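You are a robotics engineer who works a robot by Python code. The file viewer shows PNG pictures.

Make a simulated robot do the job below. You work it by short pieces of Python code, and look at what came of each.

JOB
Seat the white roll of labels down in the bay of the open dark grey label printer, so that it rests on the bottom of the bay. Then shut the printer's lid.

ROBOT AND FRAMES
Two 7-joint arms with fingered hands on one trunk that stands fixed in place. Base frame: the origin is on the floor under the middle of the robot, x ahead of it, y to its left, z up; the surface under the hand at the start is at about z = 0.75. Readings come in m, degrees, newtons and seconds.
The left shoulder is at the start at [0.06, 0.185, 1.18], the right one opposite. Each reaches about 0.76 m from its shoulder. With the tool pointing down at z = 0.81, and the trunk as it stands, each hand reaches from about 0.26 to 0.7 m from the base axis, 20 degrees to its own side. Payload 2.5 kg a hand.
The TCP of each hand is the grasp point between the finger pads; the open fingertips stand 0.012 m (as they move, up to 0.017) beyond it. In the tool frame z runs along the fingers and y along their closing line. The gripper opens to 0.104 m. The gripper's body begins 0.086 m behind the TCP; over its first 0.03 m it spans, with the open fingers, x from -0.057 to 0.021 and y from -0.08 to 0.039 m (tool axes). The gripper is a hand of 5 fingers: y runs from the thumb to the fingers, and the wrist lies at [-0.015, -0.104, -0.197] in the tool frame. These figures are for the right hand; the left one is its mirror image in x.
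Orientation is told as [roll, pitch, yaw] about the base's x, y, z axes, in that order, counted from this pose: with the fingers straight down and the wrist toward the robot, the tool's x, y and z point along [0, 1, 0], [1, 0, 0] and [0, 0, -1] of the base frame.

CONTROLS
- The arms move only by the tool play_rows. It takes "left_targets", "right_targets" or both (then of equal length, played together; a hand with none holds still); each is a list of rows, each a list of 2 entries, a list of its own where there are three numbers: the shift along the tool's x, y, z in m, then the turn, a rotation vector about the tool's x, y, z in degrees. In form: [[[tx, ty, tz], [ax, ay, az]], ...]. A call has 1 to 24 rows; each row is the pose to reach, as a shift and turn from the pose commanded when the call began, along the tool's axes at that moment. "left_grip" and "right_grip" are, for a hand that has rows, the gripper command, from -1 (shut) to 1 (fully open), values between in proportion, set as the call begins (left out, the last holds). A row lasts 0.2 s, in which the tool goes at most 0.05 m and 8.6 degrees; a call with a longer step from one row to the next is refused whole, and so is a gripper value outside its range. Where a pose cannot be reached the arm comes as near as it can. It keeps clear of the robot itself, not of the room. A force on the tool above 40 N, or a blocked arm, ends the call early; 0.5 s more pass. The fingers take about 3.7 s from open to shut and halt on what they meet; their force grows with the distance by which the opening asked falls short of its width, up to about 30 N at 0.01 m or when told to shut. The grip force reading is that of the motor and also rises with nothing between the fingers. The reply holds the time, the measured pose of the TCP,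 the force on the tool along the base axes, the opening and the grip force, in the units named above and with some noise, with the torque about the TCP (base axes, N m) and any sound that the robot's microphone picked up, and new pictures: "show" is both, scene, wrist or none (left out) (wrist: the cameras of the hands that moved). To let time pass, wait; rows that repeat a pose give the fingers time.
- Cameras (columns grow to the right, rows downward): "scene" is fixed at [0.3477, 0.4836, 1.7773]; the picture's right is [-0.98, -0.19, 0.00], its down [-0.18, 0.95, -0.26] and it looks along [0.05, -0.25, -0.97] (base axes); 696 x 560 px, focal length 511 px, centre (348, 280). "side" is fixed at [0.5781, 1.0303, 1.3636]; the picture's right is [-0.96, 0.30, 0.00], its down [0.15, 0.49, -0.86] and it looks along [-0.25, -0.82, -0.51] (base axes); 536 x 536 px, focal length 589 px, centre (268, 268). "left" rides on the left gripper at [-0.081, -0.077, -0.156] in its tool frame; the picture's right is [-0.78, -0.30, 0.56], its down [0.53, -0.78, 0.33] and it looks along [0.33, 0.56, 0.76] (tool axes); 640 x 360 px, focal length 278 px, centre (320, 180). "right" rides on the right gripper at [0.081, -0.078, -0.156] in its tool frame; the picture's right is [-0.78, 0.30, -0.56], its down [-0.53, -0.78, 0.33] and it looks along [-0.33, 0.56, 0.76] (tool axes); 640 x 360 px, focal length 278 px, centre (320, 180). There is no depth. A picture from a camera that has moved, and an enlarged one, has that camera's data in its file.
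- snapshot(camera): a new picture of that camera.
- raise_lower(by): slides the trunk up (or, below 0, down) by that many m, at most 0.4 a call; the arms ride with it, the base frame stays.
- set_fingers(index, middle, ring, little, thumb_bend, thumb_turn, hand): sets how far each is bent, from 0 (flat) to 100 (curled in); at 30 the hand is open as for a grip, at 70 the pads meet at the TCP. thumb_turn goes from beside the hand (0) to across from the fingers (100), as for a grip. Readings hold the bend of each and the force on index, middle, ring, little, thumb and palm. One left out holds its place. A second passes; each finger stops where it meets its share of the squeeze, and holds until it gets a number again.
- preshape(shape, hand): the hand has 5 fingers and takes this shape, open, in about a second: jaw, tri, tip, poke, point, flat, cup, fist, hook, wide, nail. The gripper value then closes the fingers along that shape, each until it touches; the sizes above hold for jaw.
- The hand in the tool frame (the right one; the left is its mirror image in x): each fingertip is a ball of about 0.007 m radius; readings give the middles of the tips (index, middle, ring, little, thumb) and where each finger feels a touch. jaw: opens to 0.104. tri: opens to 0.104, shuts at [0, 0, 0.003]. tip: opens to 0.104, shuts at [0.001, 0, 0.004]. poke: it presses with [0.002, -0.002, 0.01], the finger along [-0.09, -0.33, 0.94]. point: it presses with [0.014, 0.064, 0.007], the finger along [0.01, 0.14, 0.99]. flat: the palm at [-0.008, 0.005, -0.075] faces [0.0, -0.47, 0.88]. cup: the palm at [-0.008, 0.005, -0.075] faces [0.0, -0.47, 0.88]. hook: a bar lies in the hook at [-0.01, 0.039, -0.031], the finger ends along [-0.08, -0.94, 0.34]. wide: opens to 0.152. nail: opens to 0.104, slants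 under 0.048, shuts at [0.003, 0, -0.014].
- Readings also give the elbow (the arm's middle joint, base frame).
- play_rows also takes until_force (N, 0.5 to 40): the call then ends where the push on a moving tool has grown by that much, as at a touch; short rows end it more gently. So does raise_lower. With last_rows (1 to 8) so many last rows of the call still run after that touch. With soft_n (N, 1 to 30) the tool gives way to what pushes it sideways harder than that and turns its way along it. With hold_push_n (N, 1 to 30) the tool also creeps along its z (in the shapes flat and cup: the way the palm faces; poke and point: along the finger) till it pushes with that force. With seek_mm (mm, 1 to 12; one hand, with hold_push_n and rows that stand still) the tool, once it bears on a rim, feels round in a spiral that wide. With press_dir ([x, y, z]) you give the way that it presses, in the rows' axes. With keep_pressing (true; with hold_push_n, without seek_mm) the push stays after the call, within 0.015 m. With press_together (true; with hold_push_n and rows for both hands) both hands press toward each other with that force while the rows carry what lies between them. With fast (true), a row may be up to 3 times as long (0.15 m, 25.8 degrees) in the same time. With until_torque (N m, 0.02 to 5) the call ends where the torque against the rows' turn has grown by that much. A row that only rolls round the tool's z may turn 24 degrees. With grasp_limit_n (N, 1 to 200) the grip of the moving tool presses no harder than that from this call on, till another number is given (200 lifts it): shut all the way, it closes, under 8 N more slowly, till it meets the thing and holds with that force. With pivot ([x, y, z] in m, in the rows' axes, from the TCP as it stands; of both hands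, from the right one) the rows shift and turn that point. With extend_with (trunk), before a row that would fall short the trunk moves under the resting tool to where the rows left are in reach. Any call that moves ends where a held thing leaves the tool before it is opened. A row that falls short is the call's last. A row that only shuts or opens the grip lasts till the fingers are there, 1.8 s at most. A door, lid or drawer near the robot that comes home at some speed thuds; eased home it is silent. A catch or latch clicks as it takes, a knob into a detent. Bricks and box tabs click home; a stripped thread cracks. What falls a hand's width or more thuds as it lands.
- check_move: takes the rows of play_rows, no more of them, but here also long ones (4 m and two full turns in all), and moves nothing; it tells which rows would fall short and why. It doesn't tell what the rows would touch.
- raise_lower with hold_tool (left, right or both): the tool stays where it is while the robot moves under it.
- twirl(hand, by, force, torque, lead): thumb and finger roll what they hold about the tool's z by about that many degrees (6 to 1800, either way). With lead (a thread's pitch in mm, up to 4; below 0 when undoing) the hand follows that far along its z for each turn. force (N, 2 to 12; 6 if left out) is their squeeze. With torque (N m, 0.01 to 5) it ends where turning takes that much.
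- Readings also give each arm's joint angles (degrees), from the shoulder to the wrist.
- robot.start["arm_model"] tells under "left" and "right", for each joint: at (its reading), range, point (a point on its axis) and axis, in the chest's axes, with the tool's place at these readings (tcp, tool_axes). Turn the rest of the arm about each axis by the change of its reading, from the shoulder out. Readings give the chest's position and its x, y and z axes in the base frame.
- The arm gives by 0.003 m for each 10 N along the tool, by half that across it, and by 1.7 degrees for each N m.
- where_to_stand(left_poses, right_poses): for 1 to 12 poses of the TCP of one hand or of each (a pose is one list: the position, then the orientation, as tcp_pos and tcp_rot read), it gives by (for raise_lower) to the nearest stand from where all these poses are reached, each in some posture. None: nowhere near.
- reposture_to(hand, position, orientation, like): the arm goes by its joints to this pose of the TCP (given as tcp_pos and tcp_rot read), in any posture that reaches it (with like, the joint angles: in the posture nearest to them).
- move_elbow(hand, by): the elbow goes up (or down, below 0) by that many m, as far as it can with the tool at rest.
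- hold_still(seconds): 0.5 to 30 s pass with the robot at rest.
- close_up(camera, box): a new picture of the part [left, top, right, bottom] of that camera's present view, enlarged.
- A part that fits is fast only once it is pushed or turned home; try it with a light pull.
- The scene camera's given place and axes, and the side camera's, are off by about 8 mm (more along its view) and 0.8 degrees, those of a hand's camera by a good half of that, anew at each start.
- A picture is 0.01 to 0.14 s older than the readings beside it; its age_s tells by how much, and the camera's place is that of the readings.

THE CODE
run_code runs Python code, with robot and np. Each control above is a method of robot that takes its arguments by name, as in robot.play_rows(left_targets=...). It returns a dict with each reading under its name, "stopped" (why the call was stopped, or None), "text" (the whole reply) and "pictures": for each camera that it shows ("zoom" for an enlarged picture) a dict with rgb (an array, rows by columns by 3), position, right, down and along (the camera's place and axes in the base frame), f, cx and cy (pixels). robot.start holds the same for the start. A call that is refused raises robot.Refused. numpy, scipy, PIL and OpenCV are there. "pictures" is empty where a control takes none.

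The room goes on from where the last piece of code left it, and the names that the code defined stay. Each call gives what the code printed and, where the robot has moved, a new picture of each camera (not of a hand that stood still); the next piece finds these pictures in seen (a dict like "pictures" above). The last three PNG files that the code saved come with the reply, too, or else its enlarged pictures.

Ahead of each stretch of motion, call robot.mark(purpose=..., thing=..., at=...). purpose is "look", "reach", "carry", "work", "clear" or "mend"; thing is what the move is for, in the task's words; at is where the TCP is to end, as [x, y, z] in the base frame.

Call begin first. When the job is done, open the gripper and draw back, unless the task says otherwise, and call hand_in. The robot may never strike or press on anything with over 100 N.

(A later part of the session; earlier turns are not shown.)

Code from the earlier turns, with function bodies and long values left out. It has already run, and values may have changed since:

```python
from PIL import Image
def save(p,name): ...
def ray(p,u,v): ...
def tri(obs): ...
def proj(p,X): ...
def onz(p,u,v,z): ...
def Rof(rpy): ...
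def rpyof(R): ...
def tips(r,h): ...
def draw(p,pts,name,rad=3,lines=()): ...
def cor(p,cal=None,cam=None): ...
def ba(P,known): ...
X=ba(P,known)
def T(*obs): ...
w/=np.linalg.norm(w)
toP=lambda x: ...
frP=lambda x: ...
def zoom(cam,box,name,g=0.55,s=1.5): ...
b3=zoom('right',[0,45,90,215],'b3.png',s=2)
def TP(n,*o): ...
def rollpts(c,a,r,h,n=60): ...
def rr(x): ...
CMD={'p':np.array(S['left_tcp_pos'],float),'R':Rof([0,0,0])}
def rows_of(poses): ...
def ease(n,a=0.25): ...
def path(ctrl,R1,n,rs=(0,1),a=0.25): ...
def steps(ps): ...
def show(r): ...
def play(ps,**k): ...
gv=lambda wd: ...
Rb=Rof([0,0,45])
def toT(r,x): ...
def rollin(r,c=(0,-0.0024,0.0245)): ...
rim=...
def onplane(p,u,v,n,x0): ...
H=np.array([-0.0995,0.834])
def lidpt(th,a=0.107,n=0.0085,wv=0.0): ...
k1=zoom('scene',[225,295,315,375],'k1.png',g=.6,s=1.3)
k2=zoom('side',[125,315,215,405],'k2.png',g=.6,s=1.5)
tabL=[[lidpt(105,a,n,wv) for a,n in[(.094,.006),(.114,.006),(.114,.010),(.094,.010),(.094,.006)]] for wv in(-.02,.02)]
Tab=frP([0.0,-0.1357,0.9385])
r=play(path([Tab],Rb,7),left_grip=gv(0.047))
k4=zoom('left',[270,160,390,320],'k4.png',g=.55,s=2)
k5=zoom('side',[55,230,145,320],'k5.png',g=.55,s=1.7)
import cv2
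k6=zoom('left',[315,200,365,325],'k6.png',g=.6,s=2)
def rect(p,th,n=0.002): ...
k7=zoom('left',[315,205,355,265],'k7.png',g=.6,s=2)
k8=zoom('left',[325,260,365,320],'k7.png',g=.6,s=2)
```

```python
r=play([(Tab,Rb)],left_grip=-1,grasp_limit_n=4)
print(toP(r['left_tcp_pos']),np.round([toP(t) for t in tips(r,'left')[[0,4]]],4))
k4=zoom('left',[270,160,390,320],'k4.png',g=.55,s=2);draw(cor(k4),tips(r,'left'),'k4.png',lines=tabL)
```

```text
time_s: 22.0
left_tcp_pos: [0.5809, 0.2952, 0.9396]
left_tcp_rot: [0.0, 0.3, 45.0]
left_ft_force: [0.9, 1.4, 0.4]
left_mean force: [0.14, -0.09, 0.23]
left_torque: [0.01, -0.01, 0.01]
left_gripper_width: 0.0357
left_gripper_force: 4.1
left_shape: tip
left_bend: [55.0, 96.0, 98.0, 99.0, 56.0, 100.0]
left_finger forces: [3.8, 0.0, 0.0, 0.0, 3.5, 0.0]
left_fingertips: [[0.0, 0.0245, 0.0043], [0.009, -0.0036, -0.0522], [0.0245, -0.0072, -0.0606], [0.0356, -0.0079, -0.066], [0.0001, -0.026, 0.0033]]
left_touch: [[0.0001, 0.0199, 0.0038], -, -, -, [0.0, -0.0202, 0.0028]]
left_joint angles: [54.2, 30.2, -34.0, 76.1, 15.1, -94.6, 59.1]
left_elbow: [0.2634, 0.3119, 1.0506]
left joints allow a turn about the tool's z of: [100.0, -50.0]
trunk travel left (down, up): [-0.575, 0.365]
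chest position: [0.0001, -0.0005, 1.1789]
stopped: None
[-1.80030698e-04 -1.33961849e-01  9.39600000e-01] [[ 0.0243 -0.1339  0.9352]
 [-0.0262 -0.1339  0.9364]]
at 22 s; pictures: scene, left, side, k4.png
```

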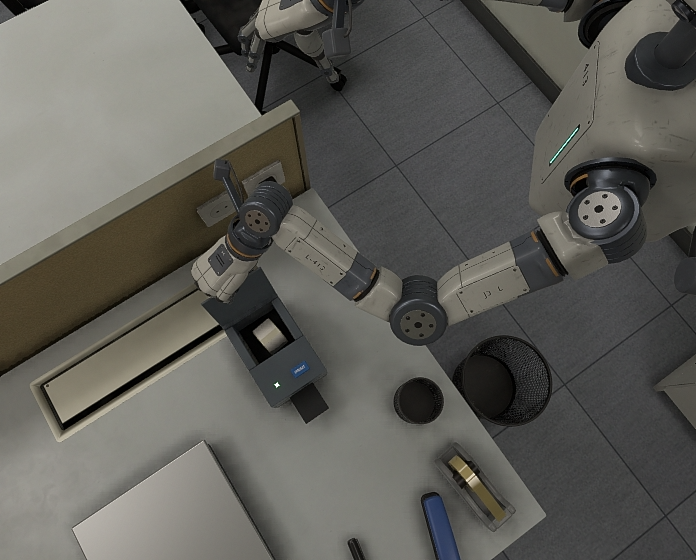

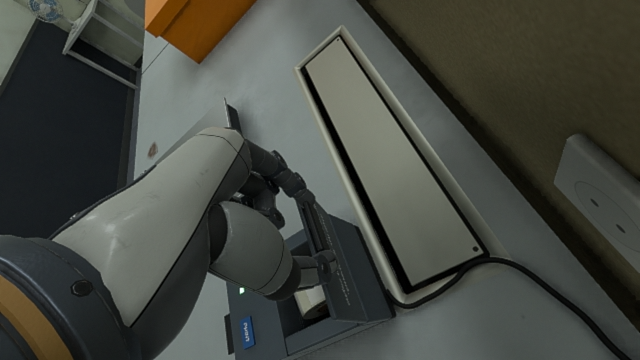

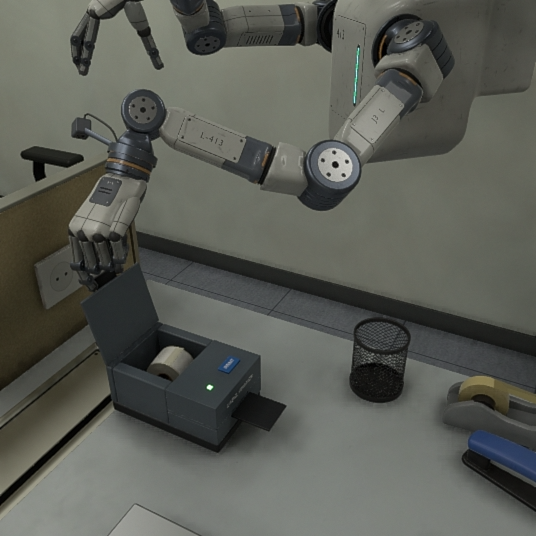

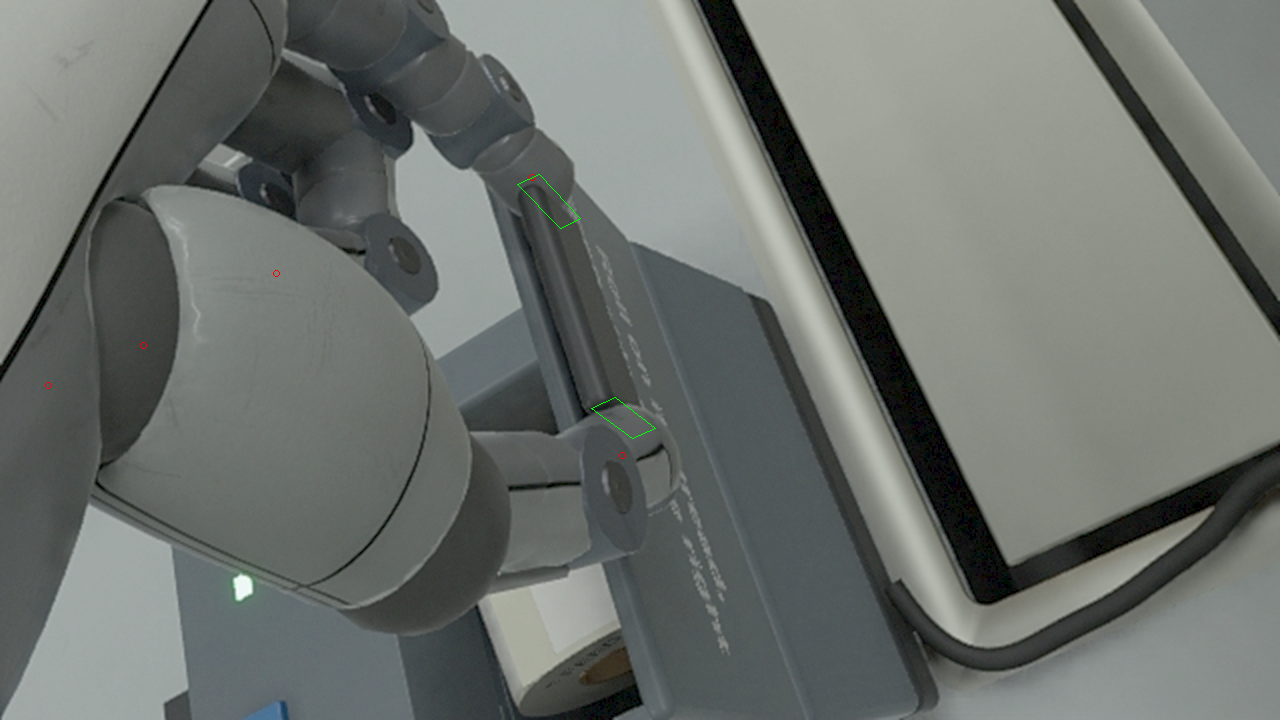

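```python
H=np.array([-0.099,0.834])
q0=toP(Tab)[1:]-[0,0.0035]-H;rad0=np.linalg.norm(q0);a0=np.arctan2(q0[1],q0[0]);print(rad0,np.degrees(a0))
def arc(d):
    a=a0-np.radians(d);return frP([0,H[0]+rad0*np.cos(a),H[1]+rad0*np.sin(a)+0.0035])
robot.mark(purpose='work',thing="printer's lid",at=arc(105).tolist())
ps=[(arc(95*s),Rb) for s in ease(14)]
r=play(ps)
print(toP(r['left_tcp_pos']),toP(arc(95)))
k5=zoom('side',[95,290,245,440],'k5.png',g=.55,s=1.7)
```

```text
0.1074611092442285 109.96944080912525
time_s: 25.3
left_tcp_pos: [0.4823, 0.3932, 0.8674]
left_tcp_rot: [0.0, 0.3, 45.0]
left_ft_force: [0.5, -1.2, 0.3]
left_torque: [-0.03, 0.0, 0.0]
left_gripper_width: 0.037
left_gripper_force: 4.7
left_shape: tip
left_bend: [56.0, 98.0, 100.0, 100.0, 56.0, 100.0]
left_finger forces: [3.9, 0.0, 0.0, 0.0, 4.3, 0.1]
left_fingertips: [[0.0, 0.0245, 0.0043], [0.0094, -0.0025, -0.0549], [0.0251, -0.0047, -0.0619], [0.0356, -0.0071, -0.0677], [0.0001, -0.026, 0.0033]]
left_touch: [[0.0001, 0.0196, 0.0043], -, -, -, [-0.0001, -0.0207, 0.0023]]
left_joint angles: [24.4, 52.4, -21.9, 95.3, 24.2, -81.9, 62.3]
left_elbow: [0.146, 0.3925, 1.0317]
left joints allow a turn about the tool's z of: [120.0, -90.0]
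trunk travel left (down, up): [-0.575, 0.365]
chest position: [0.0002, -0.0006, 1.1789]
stopped: None
[-7.31495495e-04  5.05489811e-03  8.67400000e-01] [1.16866275e-18 4.81428027e-03 8.65257615e-01]
at 25 s; pictures: scene, left, side, k5.png
```

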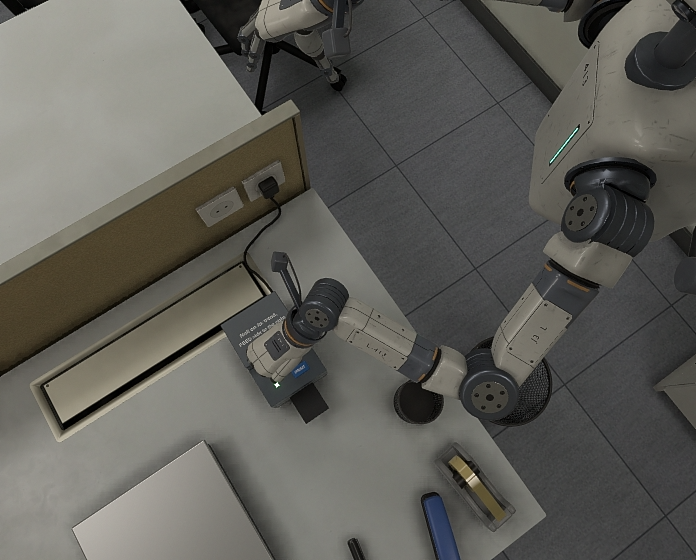

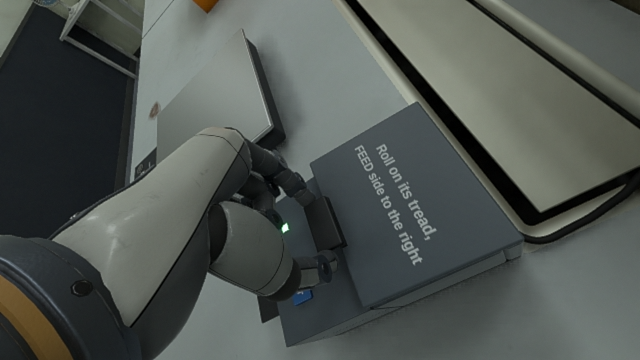

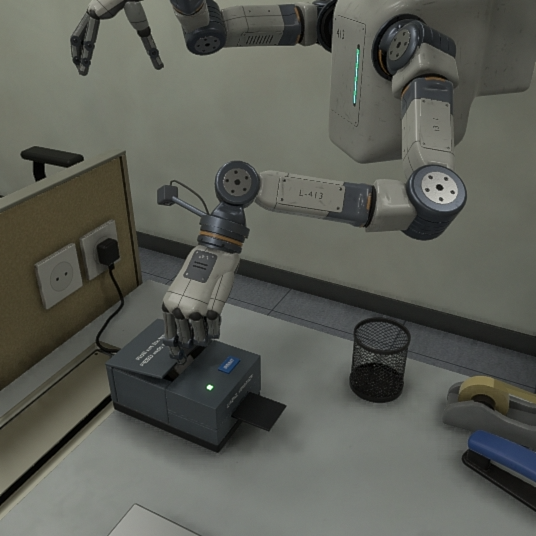

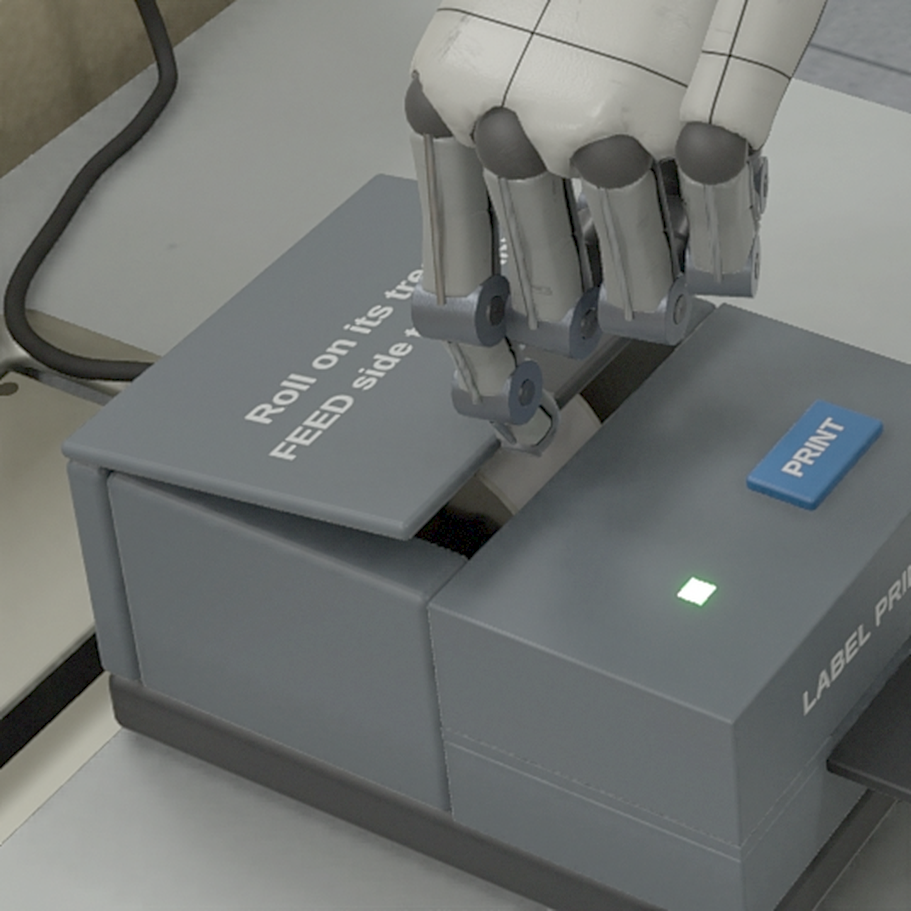

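```python
ps=[(arc(d),Rb) for d in (97.5,100,102.5,104.3,105.6,106.6,107.4,108)]
r=play(ps,until_force=3)
print(toP(r['left_tcp_pos']))
k5=zoom('side',[95,300,235,440],'k5.png',g=.55,s=1.7)
k4=zoom('left',[280,170,540,350],'k4.png',g=.55,s=2)
```

```text
time_s: 26.7
left_tcp_pos: [0.4812, 0.3964, 0.856]
left_tcp_rot: [0.0, 0.3, 45.0]
left_ft_force: [-0.6, -0.5, 1.2]
left_torque: [-0.01, -0.03, -0.02]
left_gripper_width: 0.0365
left_gripper_force: 3.6
left_shape: tip
left_bend: [57.0, 98.0, 100.0, 100.0, 56.0, 100.0]
left_finger forces: [3.2, 0.1, 0.0, 0.1, 3.1, 0.1]
left_fingertips: [[0.0003, 0.0242, 0.0039], [0.0094, -0.0025, -0.0549], [0.0251, -0.0047, -0.0619], [0.0356, -0.0071, -0.0677], [0.0006, -0.0241, 0.0032]]
left_touch: [[0.0001, 0.0198, 0.0069], -, -, -, [-0.0001, -0.0206, 0.0066]]
left_joint angles: [23.1, 52.1, -21.9, 94.4, 23.5, -80.2, 62.6]
left_elbow: [0.1428, 0.3901, 1.0296]
left joints allow a turn about the tool's z of: [110.0, -90.0]
trunk travel left (down, up): [-0.575, 0.365]
chest position: [-0.0, -0.0007, 1.1789]
heard: click
stopped in row 4 (left hand): the force on the tool changed by as much as was asked; the commanded pose now lies on the row's line, as far along as the tool got
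stopped: stopped in row 4 (left hand): the force on the tool changed by as much as was asked; the commanded pose now lies on the row's line, as far along as the tool got
[7.50646008e-04 8.09681470e-03 8.56000000e-01]
at 27 s; pictures: scene, left, side, k5.png, k4.png
```

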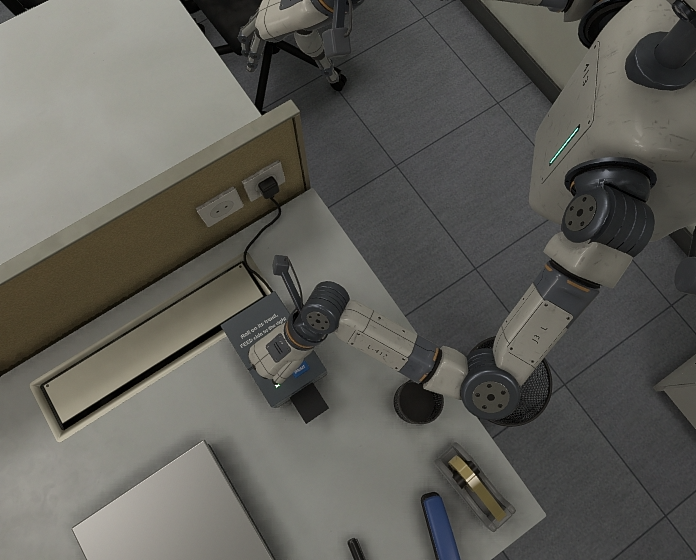

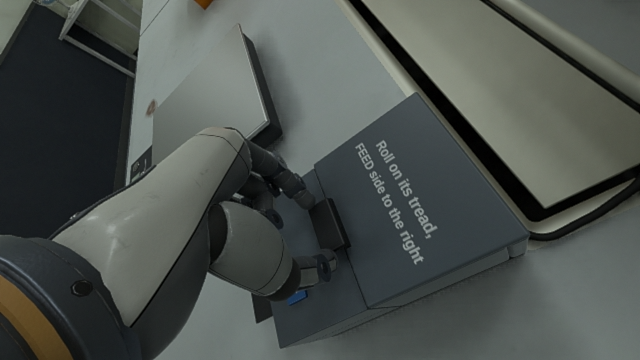

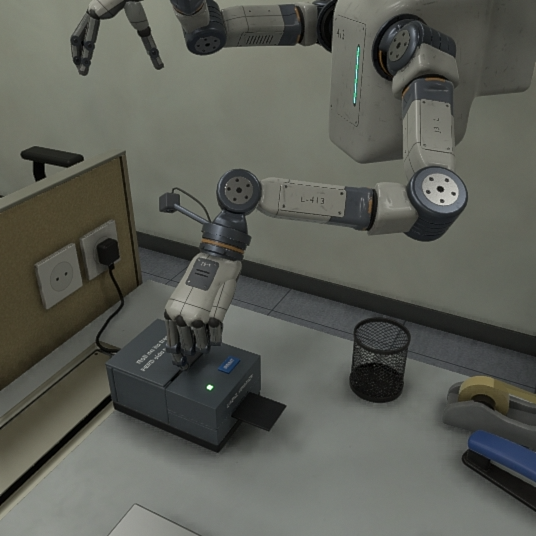

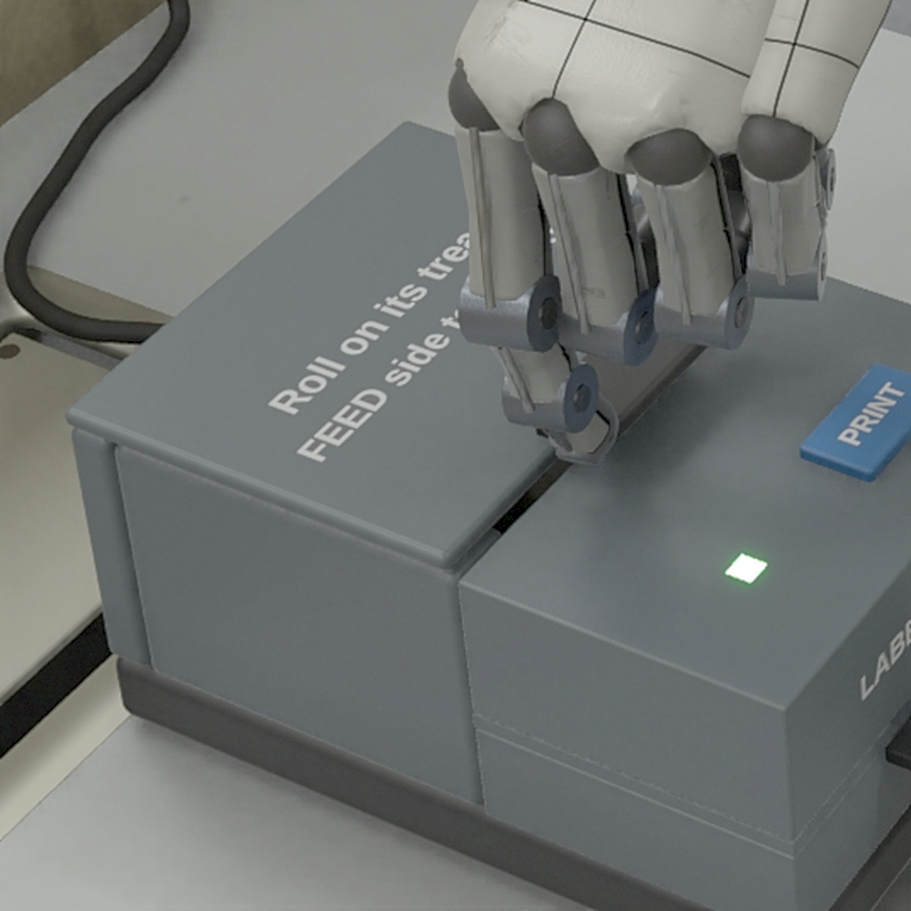

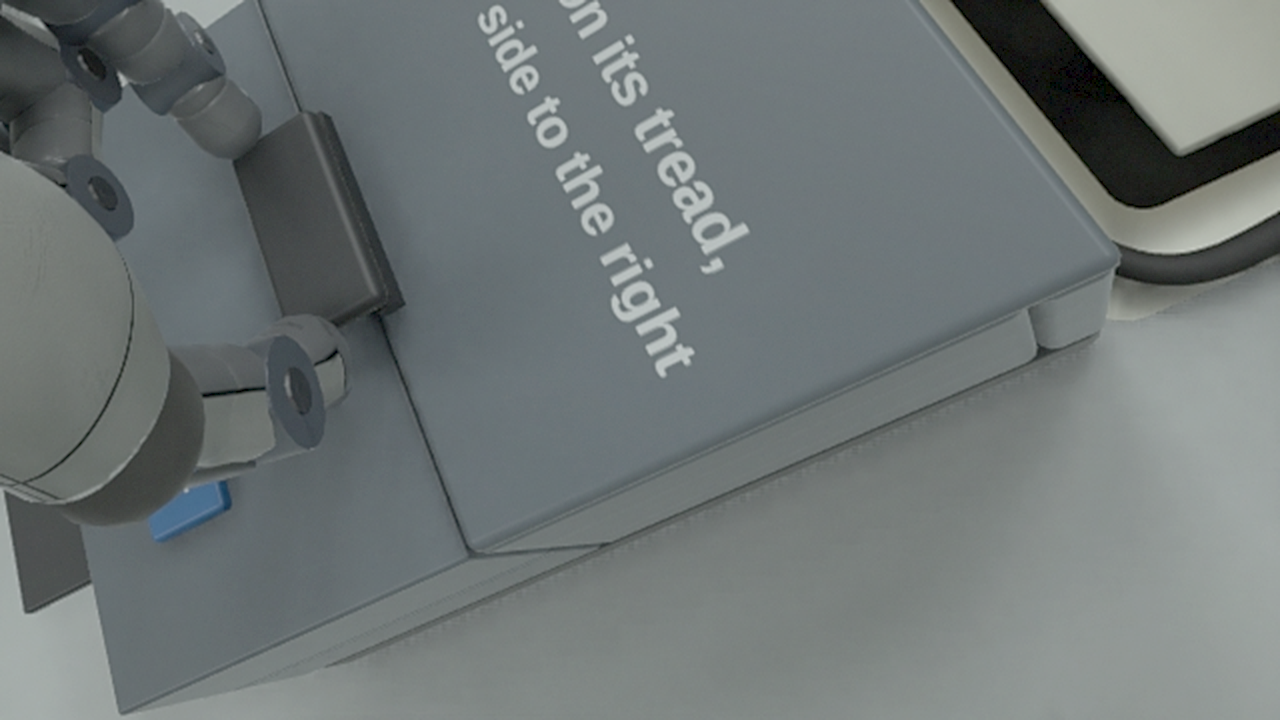

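```python
for n,(u,v) in dict(front=(444,553),rear=(68,411),wallf=(456,580),wallr=(76,430),deck=(459,581)).items():
    print(n,np.round(toP(onplane(k5,u,v,w,frP([.0594,0,0]))),4))
k9=zoom('side',[100,345,185,420],'k9.png',g=.5,s=2)
draw(cor(k9),[],'k9b.png',lines=[frP([[.0594,-.1,z],[.0594,0.02,z]]) for z in (.832,.8365)])
```

```text
front [ 0.0594 -0.0038  0.8383]
rear [ 0.0594 -0.1018  0.8374]
wallf [ 0.0594 -0.0015  0.832 ]
wallr [ 0.0594 -0.1005  0.8327]
deck [ 5.940e-02 -8.000e-04  8.321e-01]
at 27 s; pictures: k9.png, k9b.png
```

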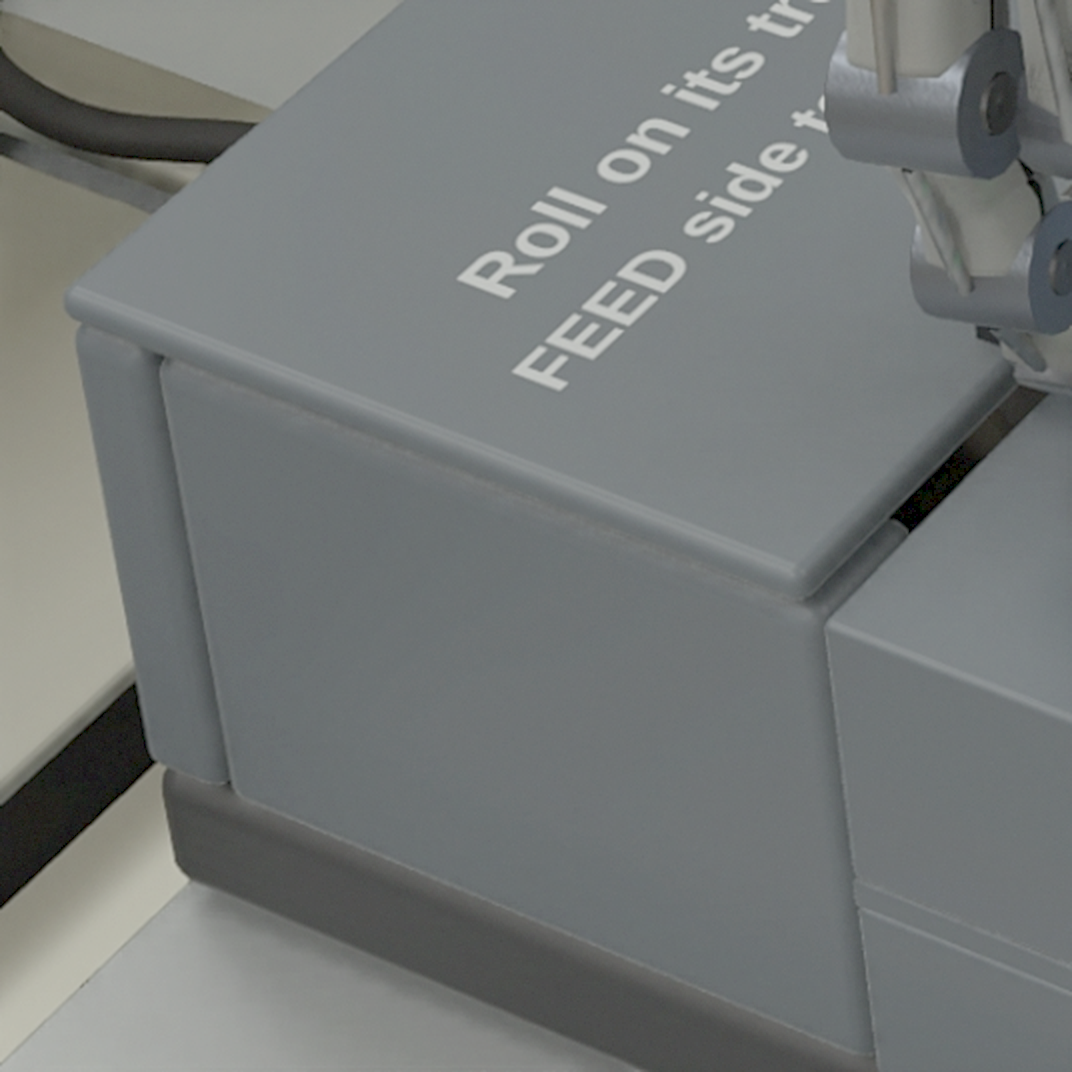

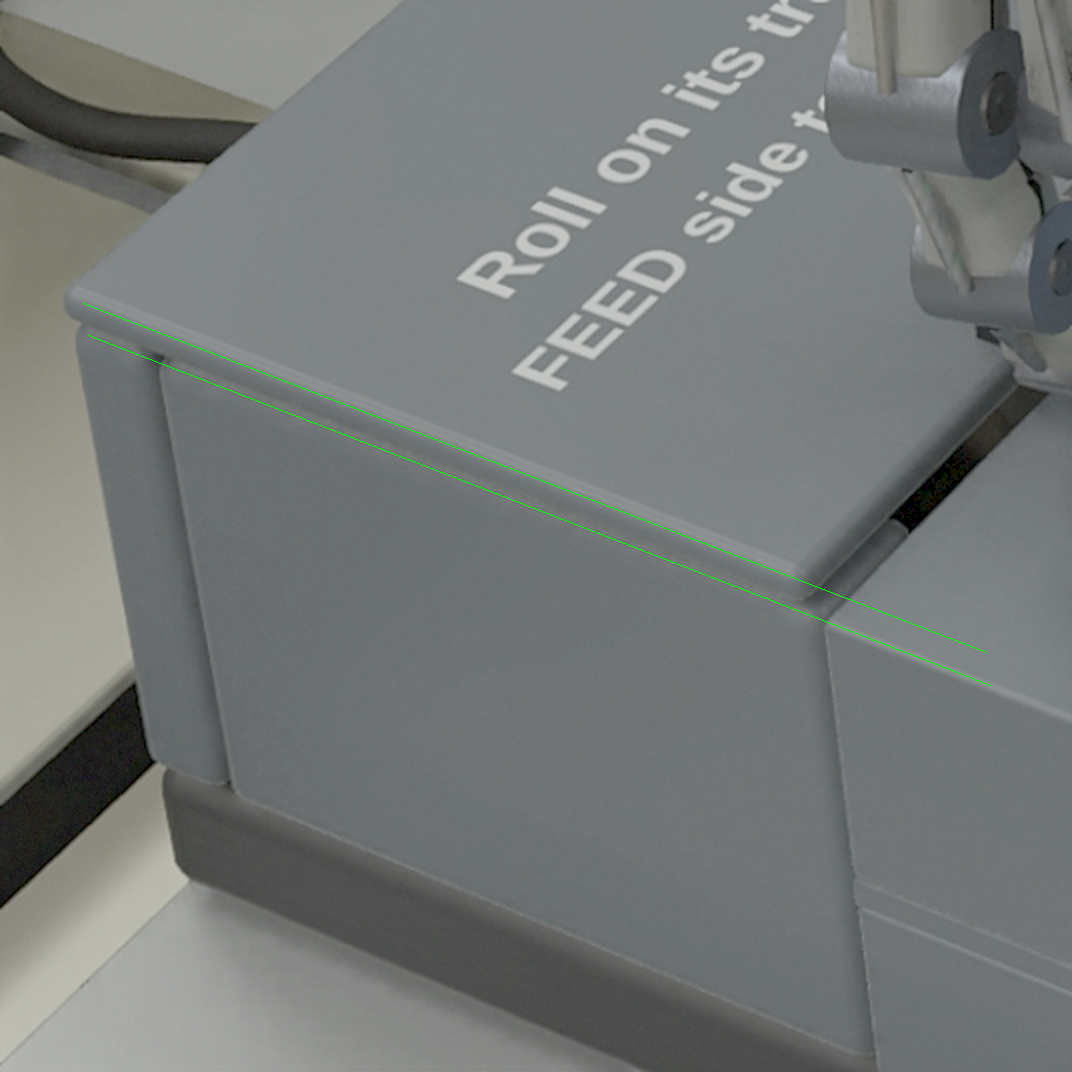

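```python
End=np.array([0.42,0.40,1.0])
robot.mark(purpose='clear',thing="printer's lid",at=End.tolist())
r=play(path([CMD['p']+[0,0,.11],End],Rb,11,a=0.45),left_grip=1,grasp_limit_n=200)
k9=zoom('side',[95,305,295,460],'k9.png',g=.55,s=2)
draw(cor(k9),[X[k] for k in 'ABCD'],'k9.png',lines=[frP([[.0594,-.1,z],[.0594,0.02,z]]) for z in (.8365,)])
k10=zoom('scene',[205,280,345,430],'k10.png',g=.6,s=1.3)
```

```text
time_s: 29.1
left_tcp_pos: [0.4199, 0.3991, 0.9983]
left_tcp_rot: [-0.3, 0.0, 45.0]
left_ft_force: [0.3, 0.3, 0.3]
left_torque: [-0.04, -0.01, -0.02]
left_gripper_width: 0.0914
left_gripper_force: 0.1
left_shape: tip
left_bend: [31.0, 93.0, 95.0, 96.0, 34.0, 97.0]
left_finger forces: [0.0, 0.0, 0.0, 0.0, 0.0, 0.0]
left_fingertips: [[0.0008, 0.0585, 0.0021], [0.0091, -0.0045, -0.0475], [0.0246, -0.0071, -0.056], [0.0362, -0.0078, -0.0617], [-0.0004, -0.0593, 0.0012]]
left_joint angles: [21.6, 67.7, -4.9, 116.2, 42.2, -100.3, 62.6]
left_elbow: [0.1185, 0.4321, 1.0893]
left joints allow a turn about the tool's z of: [140.0, -20.0]
trunk travel left (down, up): [-0.575, 0.365]
chest position: [0.0001, -0.0005, 1.1793]
stopped: None
at 31 s; pictures: scene, left, side, k9.png, k10.png
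```

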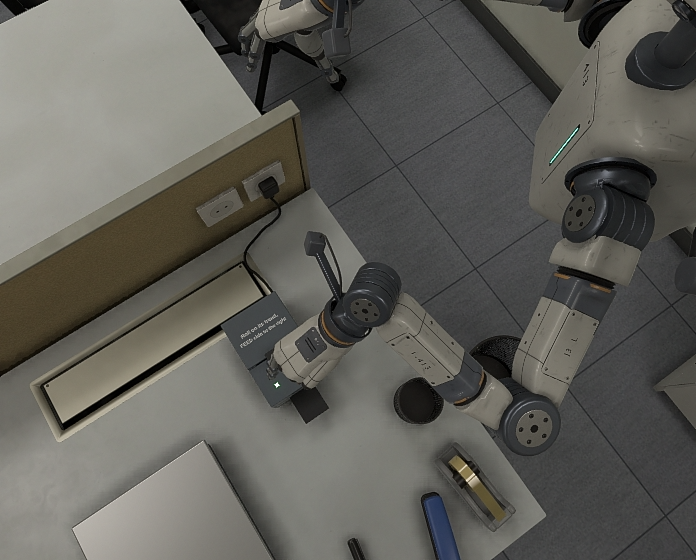

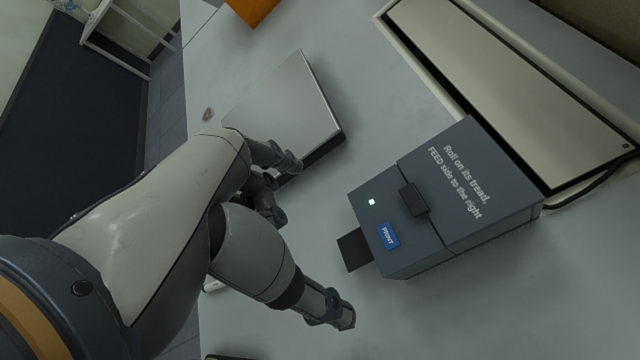

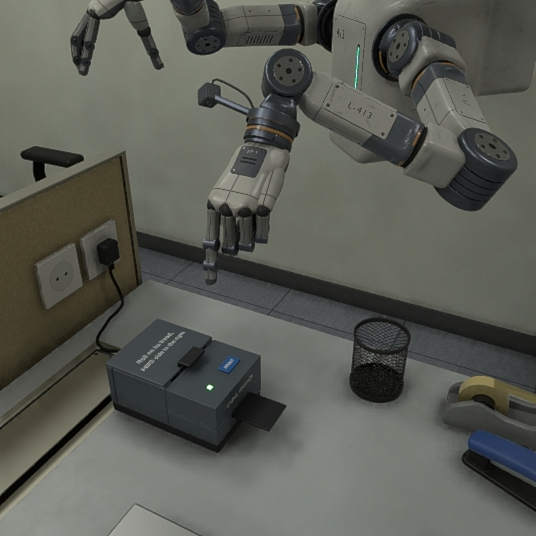

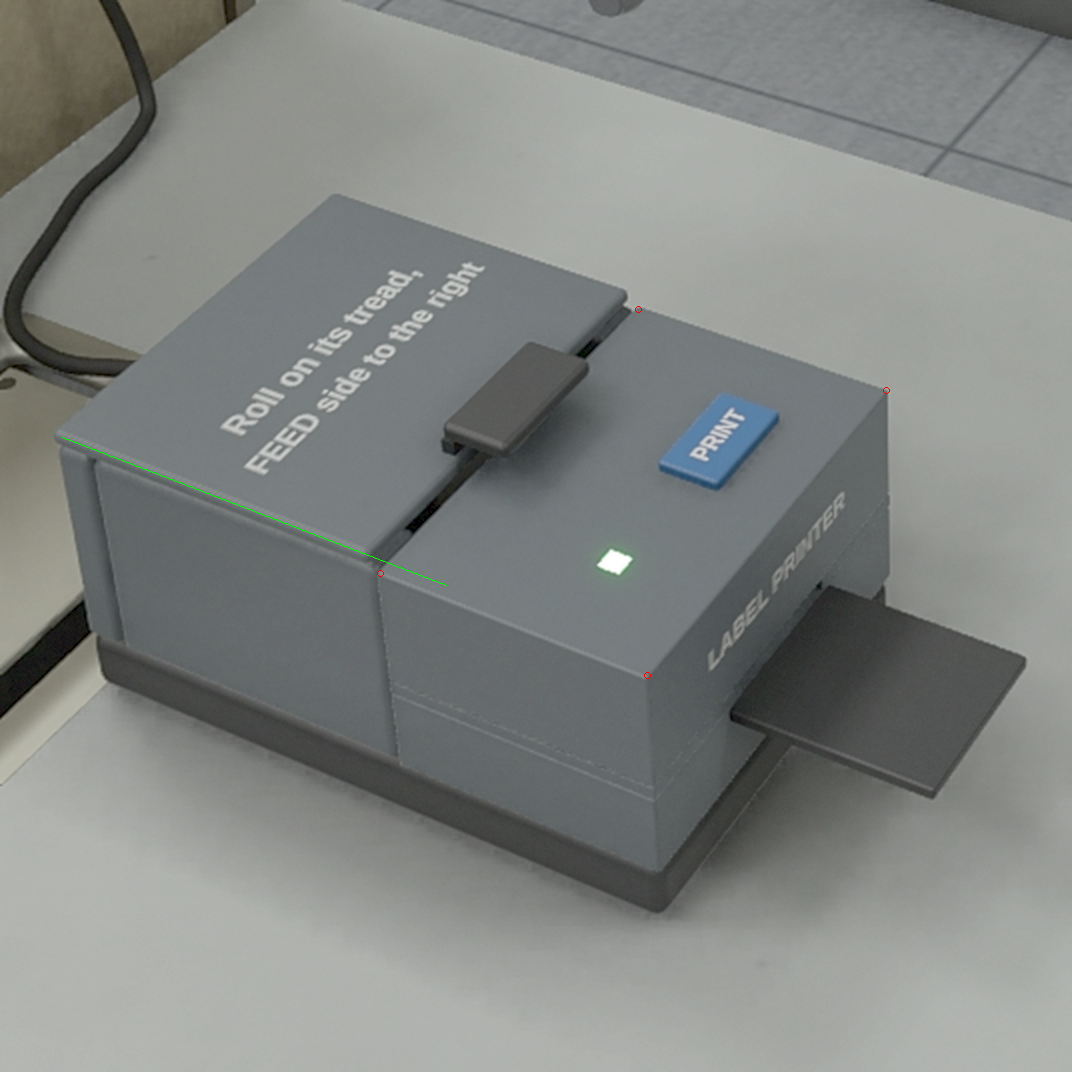

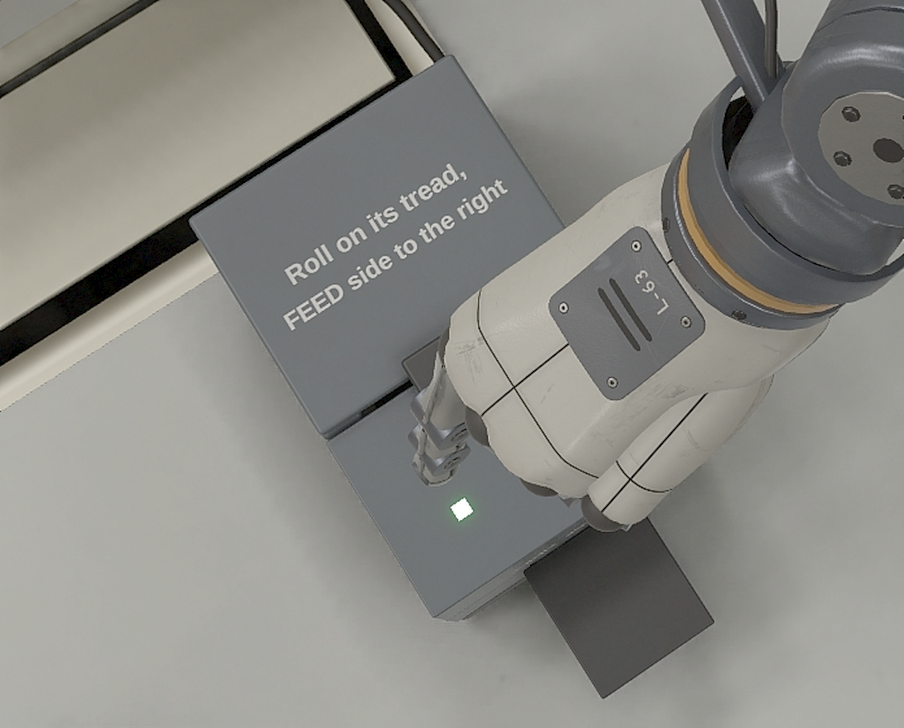

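Request:
hand_in()

```text
Handed in.
```

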